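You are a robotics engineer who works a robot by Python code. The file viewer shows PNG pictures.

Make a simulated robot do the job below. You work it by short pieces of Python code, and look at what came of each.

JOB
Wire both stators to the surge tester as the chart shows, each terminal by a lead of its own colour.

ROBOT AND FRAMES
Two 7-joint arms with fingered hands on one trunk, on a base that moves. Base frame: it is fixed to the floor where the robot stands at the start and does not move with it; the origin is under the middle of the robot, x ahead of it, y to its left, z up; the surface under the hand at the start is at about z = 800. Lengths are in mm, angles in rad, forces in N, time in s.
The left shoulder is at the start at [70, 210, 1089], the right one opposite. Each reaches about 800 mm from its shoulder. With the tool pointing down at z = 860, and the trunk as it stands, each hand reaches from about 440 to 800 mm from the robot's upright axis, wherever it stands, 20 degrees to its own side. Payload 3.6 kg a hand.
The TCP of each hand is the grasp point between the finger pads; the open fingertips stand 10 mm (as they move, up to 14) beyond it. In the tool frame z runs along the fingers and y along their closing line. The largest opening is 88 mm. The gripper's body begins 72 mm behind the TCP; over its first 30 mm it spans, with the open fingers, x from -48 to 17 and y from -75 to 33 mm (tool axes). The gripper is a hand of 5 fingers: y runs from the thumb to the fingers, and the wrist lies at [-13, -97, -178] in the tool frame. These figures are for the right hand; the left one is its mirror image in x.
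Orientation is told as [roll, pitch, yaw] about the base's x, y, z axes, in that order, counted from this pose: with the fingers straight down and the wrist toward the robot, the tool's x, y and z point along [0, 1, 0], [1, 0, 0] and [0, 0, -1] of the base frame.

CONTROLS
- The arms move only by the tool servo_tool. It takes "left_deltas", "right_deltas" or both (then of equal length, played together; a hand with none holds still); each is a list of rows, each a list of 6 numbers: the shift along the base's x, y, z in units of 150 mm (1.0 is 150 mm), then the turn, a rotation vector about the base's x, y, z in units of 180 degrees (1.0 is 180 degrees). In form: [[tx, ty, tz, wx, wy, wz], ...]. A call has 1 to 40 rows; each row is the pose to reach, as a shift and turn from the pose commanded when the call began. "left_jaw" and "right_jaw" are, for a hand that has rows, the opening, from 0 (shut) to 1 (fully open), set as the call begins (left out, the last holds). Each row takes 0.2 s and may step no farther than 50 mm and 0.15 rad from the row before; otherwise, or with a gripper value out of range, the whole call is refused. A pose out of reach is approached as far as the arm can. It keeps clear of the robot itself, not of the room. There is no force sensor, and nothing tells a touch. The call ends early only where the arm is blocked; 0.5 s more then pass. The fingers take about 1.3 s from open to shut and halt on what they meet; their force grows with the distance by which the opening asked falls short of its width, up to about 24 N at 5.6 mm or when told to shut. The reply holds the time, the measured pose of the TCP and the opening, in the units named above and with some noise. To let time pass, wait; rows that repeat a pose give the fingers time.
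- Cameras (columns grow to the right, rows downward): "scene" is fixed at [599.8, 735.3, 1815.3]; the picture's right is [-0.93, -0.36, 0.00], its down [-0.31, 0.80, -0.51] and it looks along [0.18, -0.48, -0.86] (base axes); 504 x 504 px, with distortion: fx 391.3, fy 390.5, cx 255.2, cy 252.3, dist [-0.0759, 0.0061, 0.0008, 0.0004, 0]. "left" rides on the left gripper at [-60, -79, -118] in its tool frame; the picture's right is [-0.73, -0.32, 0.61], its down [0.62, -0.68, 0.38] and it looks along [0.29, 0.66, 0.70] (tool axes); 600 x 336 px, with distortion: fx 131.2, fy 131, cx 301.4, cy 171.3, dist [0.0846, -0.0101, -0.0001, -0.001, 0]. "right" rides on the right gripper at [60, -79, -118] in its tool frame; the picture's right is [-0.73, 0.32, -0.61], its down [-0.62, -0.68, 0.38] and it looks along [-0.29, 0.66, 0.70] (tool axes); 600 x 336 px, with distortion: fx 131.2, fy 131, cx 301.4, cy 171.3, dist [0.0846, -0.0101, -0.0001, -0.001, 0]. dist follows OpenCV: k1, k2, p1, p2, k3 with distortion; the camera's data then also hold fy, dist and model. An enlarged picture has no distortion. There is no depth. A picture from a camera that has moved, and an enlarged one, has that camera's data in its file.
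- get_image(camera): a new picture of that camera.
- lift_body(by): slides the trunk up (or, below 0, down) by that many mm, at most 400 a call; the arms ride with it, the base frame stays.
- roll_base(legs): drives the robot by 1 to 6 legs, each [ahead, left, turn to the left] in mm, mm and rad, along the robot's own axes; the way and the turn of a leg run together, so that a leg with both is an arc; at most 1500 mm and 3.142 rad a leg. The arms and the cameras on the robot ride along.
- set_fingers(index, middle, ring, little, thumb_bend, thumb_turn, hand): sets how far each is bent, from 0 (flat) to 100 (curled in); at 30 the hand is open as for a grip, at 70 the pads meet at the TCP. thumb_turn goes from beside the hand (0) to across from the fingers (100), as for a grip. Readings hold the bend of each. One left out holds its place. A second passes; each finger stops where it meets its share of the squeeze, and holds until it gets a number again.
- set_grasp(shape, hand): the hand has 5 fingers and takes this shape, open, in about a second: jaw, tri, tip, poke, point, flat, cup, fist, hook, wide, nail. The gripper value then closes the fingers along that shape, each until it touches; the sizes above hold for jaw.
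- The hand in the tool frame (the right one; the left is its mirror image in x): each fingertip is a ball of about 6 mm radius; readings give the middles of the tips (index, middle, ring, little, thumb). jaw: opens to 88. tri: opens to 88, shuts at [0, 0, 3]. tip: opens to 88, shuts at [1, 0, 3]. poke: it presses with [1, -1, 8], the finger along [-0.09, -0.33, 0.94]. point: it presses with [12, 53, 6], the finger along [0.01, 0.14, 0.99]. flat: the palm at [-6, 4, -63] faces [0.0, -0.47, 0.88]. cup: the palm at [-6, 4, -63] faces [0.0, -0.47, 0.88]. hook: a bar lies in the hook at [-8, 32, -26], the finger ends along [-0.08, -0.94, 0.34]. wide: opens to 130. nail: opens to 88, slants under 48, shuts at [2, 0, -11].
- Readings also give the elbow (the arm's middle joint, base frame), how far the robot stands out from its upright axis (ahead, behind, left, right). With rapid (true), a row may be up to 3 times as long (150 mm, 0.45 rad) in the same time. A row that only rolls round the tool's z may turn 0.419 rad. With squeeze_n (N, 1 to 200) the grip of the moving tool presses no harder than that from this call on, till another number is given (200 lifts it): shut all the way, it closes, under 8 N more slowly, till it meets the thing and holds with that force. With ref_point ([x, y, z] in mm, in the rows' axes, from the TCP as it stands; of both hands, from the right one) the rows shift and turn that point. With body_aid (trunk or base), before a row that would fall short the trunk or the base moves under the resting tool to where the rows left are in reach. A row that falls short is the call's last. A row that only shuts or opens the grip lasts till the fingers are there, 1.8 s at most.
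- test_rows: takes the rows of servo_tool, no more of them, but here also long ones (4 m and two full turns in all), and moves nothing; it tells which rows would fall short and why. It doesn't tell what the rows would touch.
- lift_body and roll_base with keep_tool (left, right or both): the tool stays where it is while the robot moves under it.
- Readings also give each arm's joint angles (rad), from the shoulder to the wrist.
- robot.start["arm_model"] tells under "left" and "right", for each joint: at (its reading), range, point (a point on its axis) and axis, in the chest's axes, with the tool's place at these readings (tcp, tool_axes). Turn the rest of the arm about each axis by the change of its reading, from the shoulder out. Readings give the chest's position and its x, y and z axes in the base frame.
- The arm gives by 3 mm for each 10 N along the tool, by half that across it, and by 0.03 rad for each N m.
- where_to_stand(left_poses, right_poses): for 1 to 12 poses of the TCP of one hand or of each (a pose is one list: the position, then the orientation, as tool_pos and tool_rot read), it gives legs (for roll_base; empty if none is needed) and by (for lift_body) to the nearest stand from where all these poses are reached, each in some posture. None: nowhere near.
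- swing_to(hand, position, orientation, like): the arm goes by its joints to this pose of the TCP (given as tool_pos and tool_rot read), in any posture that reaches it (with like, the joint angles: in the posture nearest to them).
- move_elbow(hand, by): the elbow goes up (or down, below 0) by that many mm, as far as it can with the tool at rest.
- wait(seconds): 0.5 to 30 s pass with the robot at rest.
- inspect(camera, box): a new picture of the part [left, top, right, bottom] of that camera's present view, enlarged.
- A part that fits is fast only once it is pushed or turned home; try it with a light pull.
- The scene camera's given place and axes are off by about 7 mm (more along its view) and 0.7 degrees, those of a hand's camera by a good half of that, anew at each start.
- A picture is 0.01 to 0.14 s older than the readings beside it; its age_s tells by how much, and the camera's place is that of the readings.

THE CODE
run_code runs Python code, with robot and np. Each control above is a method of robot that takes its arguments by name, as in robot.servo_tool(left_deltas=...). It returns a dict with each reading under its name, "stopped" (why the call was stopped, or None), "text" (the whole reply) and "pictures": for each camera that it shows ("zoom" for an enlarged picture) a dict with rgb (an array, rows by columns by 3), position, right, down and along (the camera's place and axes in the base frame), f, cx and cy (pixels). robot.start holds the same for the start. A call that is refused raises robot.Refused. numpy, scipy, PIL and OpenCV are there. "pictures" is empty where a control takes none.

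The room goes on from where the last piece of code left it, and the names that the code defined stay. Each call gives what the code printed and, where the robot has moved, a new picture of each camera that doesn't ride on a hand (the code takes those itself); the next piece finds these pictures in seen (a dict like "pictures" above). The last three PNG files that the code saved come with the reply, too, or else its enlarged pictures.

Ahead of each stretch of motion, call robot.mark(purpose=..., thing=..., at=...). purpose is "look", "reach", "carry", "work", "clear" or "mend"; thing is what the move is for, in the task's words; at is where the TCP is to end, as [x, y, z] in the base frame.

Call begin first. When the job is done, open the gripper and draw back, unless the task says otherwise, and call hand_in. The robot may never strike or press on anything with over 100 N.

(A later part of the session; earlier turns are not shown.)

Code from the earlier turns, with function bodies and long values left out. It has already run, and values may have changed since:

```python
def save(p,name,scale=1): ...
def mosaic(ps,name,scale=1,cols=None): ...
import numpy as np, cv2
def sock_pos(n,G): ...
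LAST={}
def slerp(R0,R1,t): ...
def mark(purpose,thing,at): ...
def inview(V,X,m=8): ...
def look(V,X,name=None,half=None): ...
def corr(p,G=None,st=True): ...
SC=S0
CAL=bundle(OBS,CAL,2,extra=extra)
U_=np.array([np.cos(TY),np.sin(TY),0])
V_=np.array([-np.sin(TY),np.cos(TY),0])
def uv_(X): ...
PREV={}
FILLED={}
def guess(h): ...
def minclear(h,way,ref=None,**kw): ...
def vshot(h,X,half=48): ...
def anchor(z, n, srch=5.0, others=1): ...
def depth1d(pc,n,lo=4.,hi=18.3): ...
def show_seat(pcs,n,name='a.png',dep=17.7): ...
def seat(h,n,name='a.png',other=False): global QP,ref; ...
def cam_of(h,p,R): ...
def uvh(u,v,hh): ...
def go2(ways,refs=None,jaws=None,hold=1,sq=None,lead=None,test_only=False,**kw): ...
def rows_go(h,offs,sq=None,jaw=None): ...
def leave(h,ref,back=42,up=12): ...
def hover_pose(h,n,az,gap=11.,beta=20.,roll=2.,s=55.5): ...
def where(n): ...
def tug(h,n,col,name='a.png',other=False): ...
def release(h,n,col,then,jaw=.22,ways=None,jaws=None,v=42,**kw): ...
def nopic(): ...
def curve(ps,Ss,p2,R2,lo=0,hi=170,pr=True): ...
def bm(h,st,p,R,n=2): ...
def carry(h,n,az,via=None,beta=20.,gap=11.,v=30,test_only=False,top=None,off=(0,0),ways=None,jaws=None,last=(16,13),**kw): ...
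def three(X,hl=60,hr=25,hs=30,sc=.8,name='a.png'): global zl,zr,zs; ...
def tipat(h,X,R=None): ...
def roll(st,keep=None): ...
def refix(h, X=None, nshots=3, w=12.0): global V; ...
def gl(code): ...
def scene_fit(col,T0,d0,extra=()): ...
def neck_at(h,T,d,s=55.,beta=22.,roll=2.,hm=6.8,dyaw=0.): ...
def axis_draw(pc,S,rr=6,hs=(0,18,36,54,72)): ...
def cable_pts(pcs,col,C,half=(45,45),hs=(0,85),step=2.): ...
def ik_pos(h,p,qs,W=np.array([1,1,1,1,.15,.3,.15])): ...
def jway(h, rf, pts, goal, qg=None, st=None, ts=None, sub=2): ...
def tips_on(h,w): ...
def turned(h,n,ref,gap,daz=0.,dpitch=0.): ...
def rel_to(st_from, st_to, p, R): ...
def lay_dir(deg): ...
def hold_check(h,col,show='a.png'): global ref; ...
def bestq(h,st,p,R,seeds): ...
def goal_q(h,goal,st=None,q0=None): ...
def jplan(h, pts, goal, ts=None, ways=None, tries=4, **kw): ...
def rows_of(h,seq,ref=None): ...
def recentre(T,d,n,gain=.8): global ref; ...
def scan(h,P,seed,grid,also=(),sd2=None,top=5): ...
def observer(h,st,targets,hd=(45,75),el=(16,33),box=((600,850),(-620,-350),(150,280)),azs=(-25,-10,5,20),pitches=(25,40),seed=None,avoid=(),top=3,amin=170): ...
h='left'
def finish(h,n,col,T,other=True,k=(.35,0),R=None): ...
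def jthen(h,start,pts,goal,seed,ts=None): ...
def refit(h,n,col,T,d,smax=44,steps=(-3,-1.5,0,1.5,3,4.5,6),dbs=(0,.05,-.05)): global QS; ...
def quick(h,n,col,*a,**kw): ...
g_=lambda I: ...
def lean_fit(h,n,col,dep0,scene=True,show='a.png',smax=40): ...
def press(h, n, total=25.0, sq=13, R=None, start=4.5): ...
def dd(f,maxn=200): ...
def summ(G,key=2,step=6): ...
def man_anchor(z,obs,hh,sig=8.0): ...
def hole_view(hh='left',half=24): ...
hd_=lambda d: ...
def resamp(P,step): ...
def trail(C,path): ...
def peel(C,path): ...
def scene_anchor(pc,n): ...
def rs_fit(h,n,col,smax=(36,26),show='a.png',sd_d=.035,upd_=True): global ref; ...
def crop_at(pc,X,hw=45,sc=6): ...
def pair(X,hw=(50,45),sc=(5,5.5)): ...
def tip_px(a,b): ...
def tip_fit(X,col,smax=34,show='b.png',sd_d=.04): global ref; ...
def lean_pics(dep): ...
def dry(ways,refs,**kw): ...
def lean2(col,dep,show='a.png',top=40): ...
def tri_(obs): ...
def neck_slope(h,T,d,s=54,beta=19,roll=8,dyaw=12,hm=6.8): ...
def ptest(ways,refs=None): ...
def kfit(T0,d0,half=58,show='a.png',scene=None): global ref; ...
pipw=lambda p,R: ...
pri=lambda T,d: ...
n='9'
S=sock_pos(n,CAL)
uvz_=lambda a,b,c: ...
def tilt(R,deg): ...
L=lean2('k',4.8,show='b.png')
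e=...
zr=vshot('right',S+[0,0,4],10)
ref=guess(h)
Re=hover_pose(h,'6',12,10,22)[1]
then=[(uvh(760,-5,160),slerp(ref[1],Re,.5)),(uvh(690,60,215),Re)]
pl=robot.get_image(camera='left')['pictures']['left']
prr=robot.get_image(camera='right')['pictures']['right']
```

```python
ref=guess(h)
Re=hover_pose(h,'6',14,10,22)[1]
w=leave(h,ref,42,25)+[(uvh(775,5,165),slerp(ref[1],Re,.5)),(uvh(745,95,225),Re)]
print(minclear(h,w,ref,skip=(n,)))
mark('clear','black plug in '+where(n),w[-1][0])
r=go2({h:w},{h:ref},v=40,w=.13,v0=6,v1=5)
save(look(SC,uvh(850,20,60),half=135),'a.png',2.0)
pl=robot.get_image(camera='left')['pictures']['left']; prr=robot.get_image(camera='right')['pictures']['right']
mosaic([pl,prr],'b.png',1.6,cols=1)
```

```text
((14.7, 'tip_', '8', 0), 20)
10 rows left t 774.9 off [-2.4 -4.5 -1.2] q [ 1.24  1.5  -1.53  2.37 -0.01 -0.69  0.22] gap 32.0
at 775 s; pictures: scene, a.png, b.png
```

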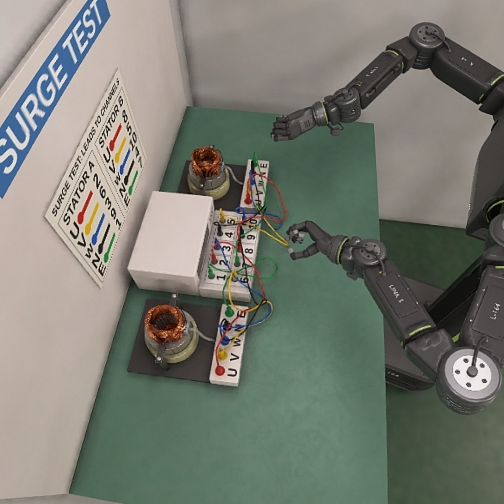

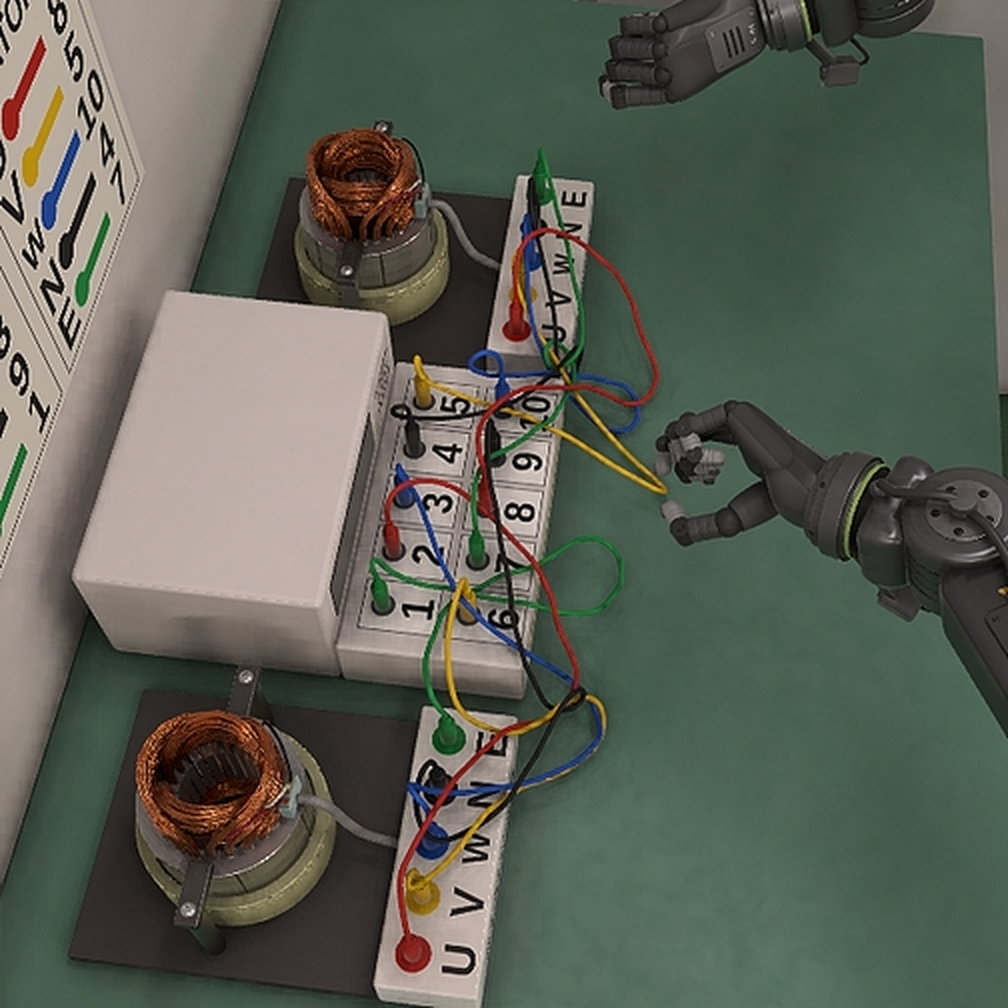

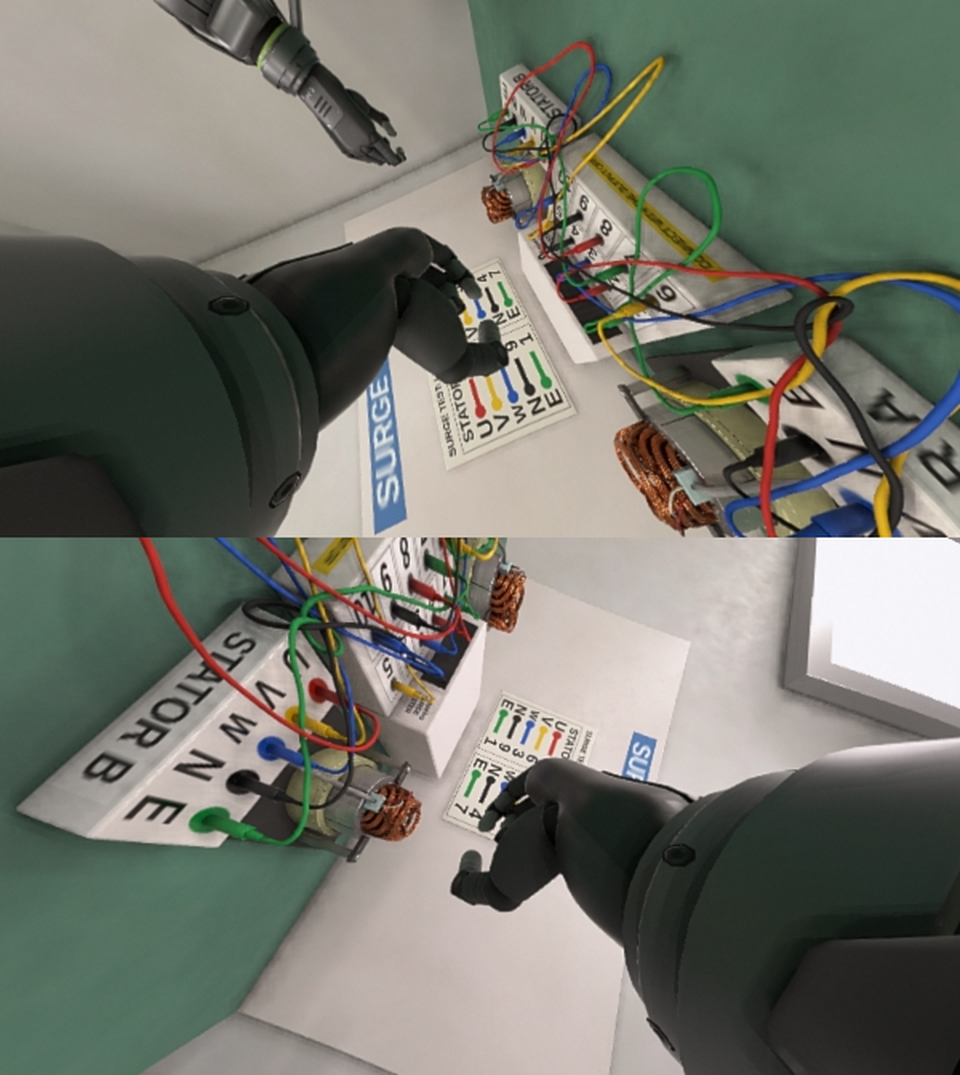

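```python
ALL=['1','2','3','4','5','6','7','8','9','10','AU','AV','AW','AN','AE','BU','BV','BW','BN','BE']
for hh,m in (('left','9'),('right','8')):
    z=vshot(hh,sock_pos(m,CAL)+[0,0,8],24); pc,g_2=anchor(z,m,srch=9.0); print(hh,g_2)
    if g_2: PREV[hh]=CAL['st:'+z['station']].copy()
IM={}
for m in ALL:
    X=sock_pos(m,CAL); row=[]; txt=[]
    for cam in ('scene','left','right'):
        try:
            if cam=='scene': pc=corr(look(SC,X+[0,0,8],half=10))
            else:
                if not inview(cam_of(cam,*guess(cam)),X,8): row.append(np.zeros((230,230,3),np.uint8)); txt.append('-'); continue
                z=vshot(cam,X+[0,0,8],16); pc,g_2=anchor(z,m,srch=4.0,others=0)
            I=cv2.resize(show_seat([pc],m,None)[0],(230,230),interpolation=cv2.INTER_AREA); D=depth1d(pc,m); txt.append(str(D[:2])+('' if cam=='scene' or g_2 else '?'))
        except Exception as e_: I=np.zeros((230,230,3),np.uint8); txt.append('err')
        row.append(I)
    cv2.putText(row[0],m,(4,26),0,.9,(255,255,0),2); IM[m]=row; print(m,FILLED.get(m),txt)
def sheet(ms,name): mosaic([np.vstack(IM[m]) for m in ms],name,1.0)
sheet(ALL[:7],'a.png'); sheet(ALL[7:14],'b.png'); sheet(ALL[14:],'c.png')
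```

```text
left [('9', 0.04)]
right [('8', 0.03)]
1 g ['[(18.2, 0.4), (16.0, 0.22)]', '[(13.7, 0.55), (13.85, 0.52)]?', '[(17.55, 0.32), (17.25, 0.24)]']
2 r ['[(18.05, 0.57), (15.95, 0.26)]', '[(16.7, 0.22), (16.4, 0.2)]?', '[(17.85, 2.85), (16.65, 0.82)]?']
3 b ['[(16.3, 0.26), (6.2, 0.07)]', '[(17.8, 2.13), (16.9, 0.63)]', '[(17.15, 0.67), (15.65, 0.22)]']
4 k ['[(16.1, 0.28), (16.25, 0.28)]', '[(17.7, 2.23), (16.75, 0.68)]', '[(17.35, 0.17), (16.35, 0.15)]?']
5 y ['[(17.95, 0.99), (15.95, 0.25)]', '[(17.65, 1.93), (7.05, 0.65)]?', '[(17.45, 3.08), (16.0, 0.68)]']
6 y ['[(15.95, 0.23), (15.75, 0.23)]', '[(18.05, 3.94), (17.3, 0.67)]?', '-']
7 g ['[(18.0, 0.36), (17.8, 0.35)]', '[(17.85, 2.54), (17.05, 0.54)]?', '[(17.65, 2.43), (16.45, 0.93)]']
8 r ['[(16.95, 0.18), (17.65, 0.18)]', '[(17.55, 3.42), (18.2, 0.87)]', '[(17.6, 2.93), (16.4, 0.89)]']
9 k ['[(8.2, 0.63), (16.35, 0.22)]', '[(17.7, 2.09), (16.85, 0.71)]', '[(17.4, 1.81), (18.05, 1.22)]']
10 b ['[(8.7, 0.69), (18.0, 0.61)]', '[(15.3, 1.57), (5.25, 0.38)]?', '[(17.2, 1.53), (18.0, 0.71)]?']
AU r ['[(18.1, 0.36), (16.6, 0.23)]', '-', '-']
AV y ['[(18.3, 0.73), (18.1, 0.72)]', '-', '-']
AW b ['[(15.85, 0.2), (16.15, 0.2)]', '[(17.45, 0.22), (17.0, 0.21)]?', '-']
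AN k ['[(13.35, 0.09), (11.3, 0.06)]', '[(17.6, 1.89), (18.1, 1.56)]', '-']
AE g ['[(15.7, 0.24), (16.0, 0.24)]', '[(17.7, 0.46), (17.2, 0.44)]?', '-']
BU r ['[(17.95, 0.64), (15.95, 0.33)]', '[(11.85, 0.46), (12.05, 0.45)]?', '[(17.85, 2.74), (17.3, 2.08)]']
BV y ['[(15.05, 0.08), (14.9, 0.07)]', '[(18.2, 2.8), (17.6, 1.86)]', '[(10.2, 1.42), (13.75, 0.63)]?']
BW b ['[(17.75, 0.15), (16.55, 0.08)]', '[(18.25, 1.16), (17.9, 0.94)]', '[(17.9, 2.81), (17.45, 1.93)]']
BN k ['[(15.3, 0.88), (17.0, 0.1)]', '[(16.85, 0.55), (16.55, 0.52)]', '[(17.9, 1.39), (17.5, 1.14)]']
BE g ['[(15.75, 0.12), (16.35, 0.11)]', '[(17.75, 1.09), (16.6, 0.57)]', '[(18.15, 2.4), (17.55, 1.54)]']
at 775 s; pictures: a.png, b.png, c.png
```

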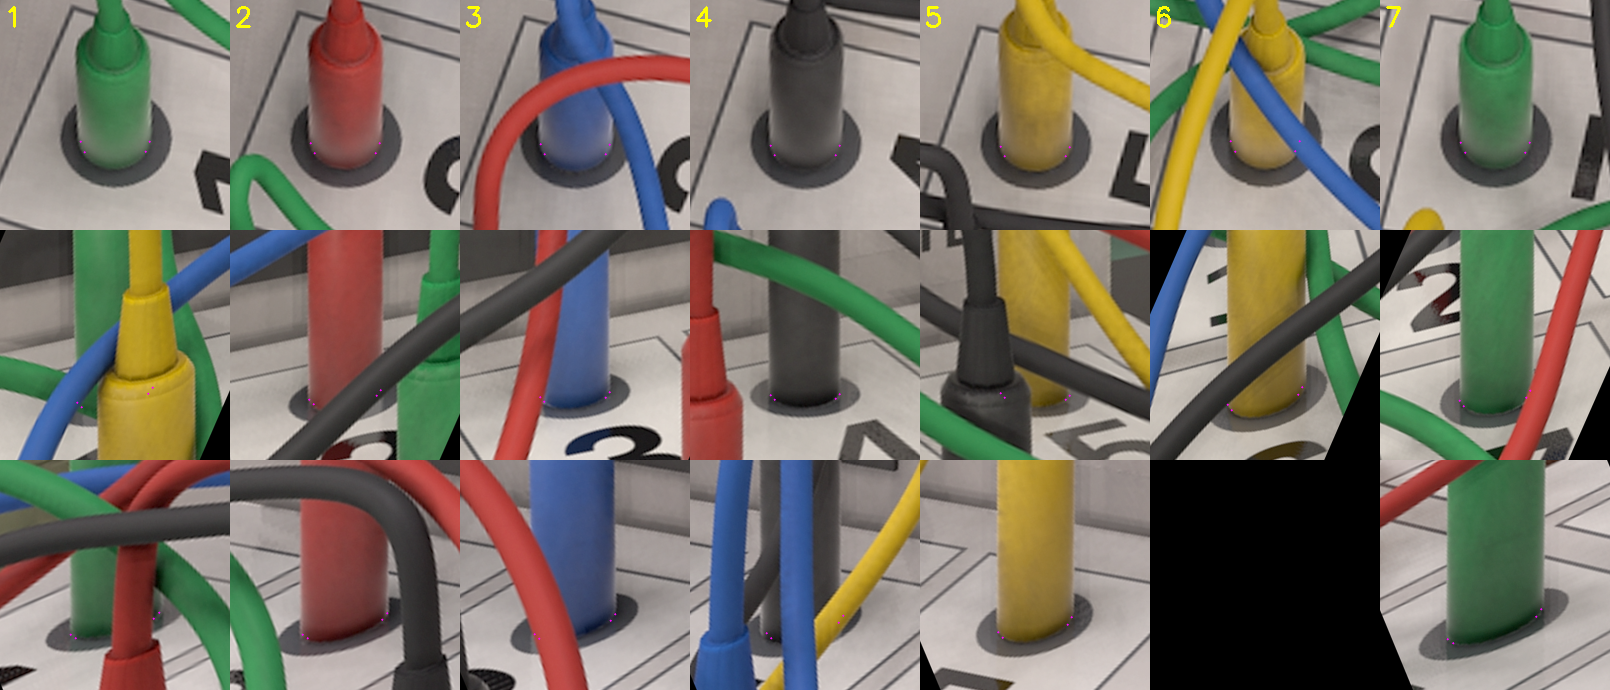

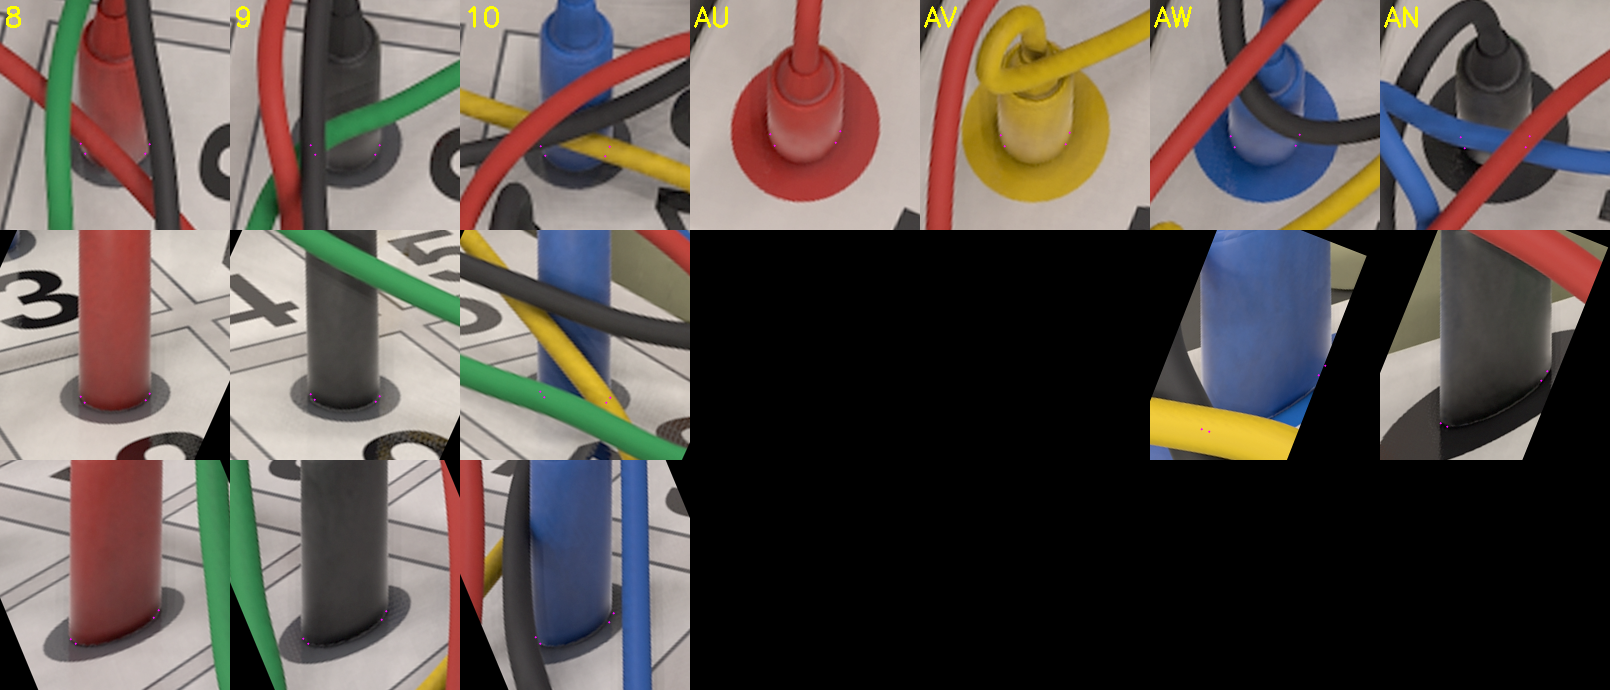

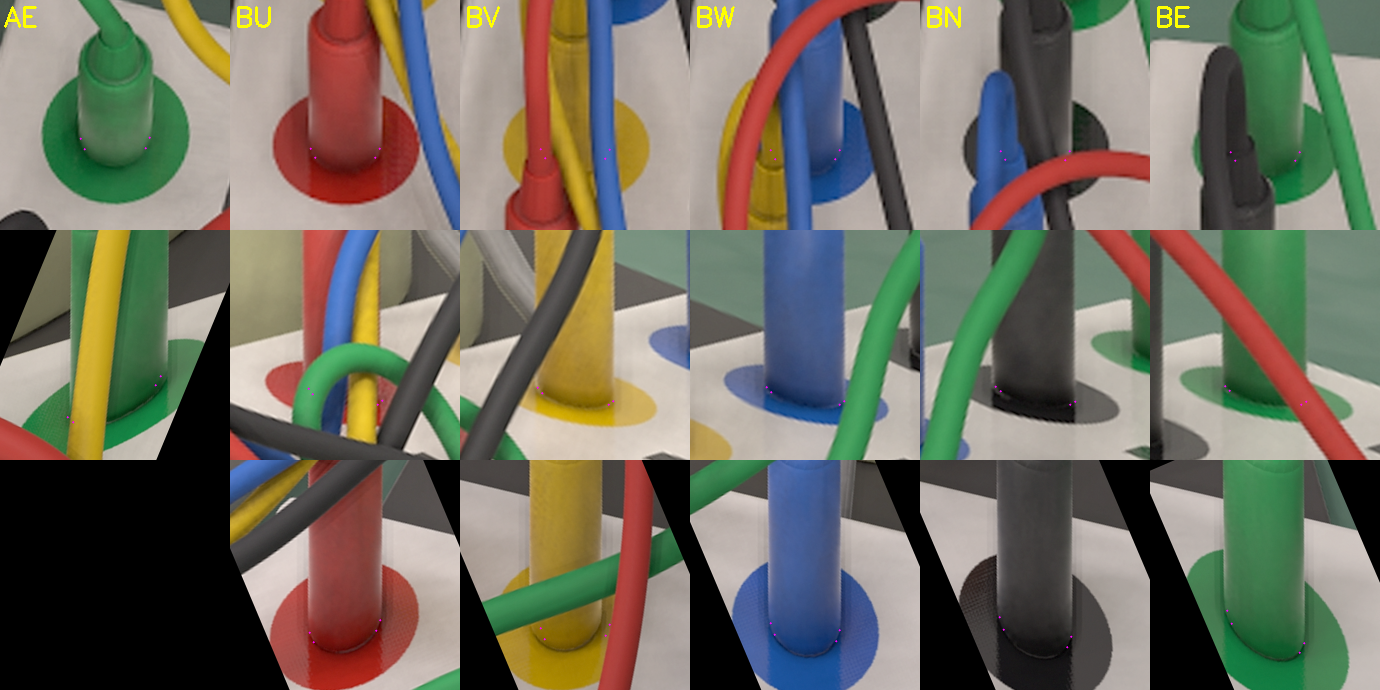

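```python
pL,RL=guess('left'); pR_,RR=guess('right')
wl=[(pL+uvz_(-10,110,60),RL)]; wr=[(pR_+uvz_(-50,-80,45),RR)]
mark('clear','both hands, from the wired stators and tester',wl[0][0])
r=go2({'left':wl,'right':wr},jaws={'left':1.0,'right':1.0},v=30,v0=7,acc=8,v1=5)
print(uv_(guess('left')[0]),uv_(guess('right')[0]),uv_(np.array(LAST['right_elbow'])))
save(look(SC,uvh(880,20,60),half=140),'a.png',2.0)
save(look(SC,uvh(1160,20,330),half=75),'b.png',1.5)
s0=robot.start['pictures']['scene']; s1=robot.get_image(camera='scene')['pictures']['scene']; mosaic([s0,s1],'c.png',1.5)
```

```text
9 rows left t 777.1 off [3.8 3.3 2.3] q [ 1.2   1.88 -1.32  2.3   0.51 -0.27 -0.18] gap 98.6 
9 rows right t 777.1 off [ 1.8 -1.  -0.3] q [ 1.87  0.81 -1.9   1.91  0.5  -0.54  0.09] gap 97.2 
[736.6 202.4 288.1] [ 756.4 -338.4  304. ] [ 342.4 -549.2  438.9]
at 780 s; pictures: scene, a.png, b.png, c.png
```

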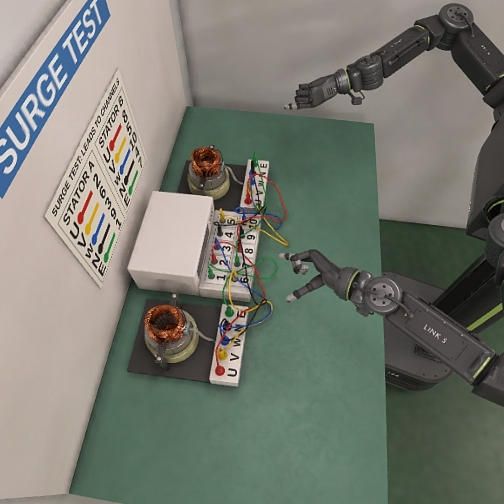

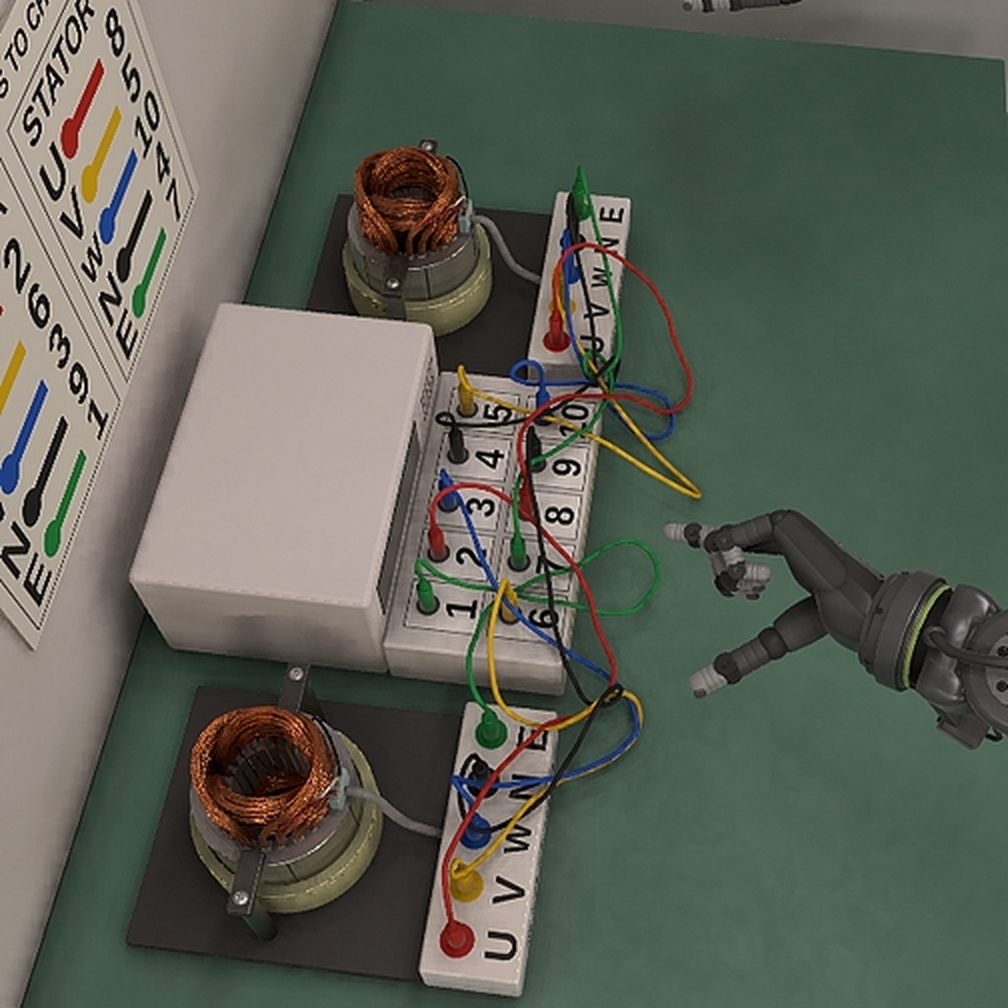

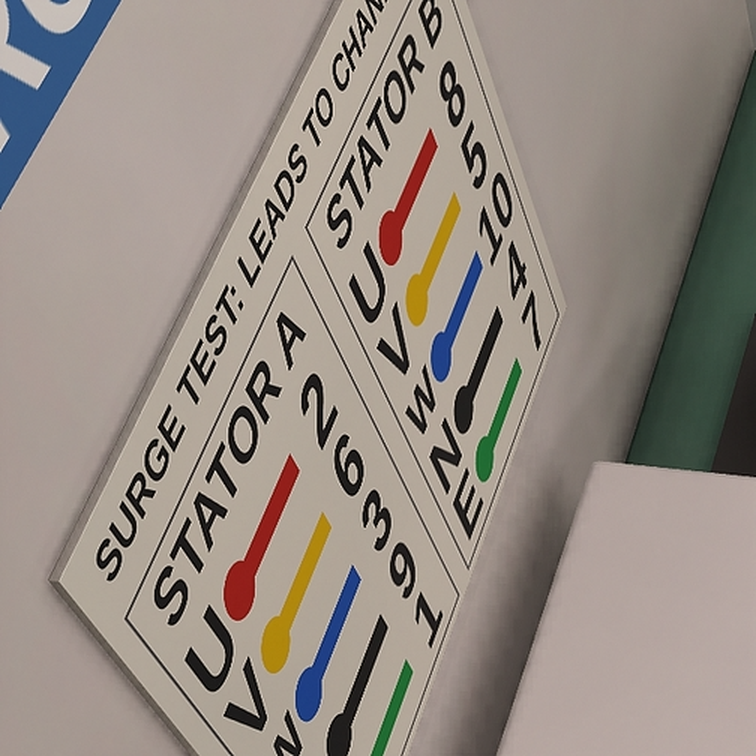

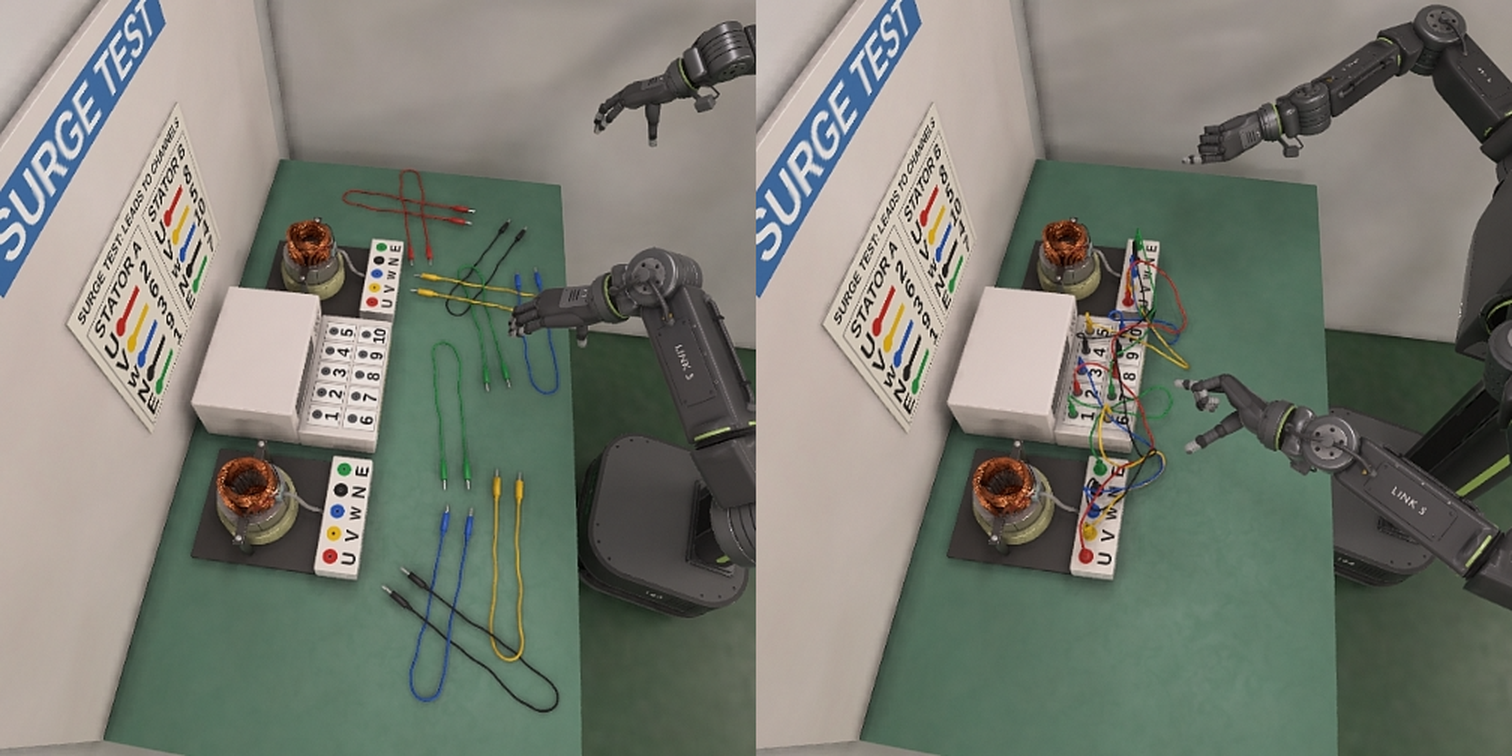

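Request:
hand_in()

```text
Handed in.
```

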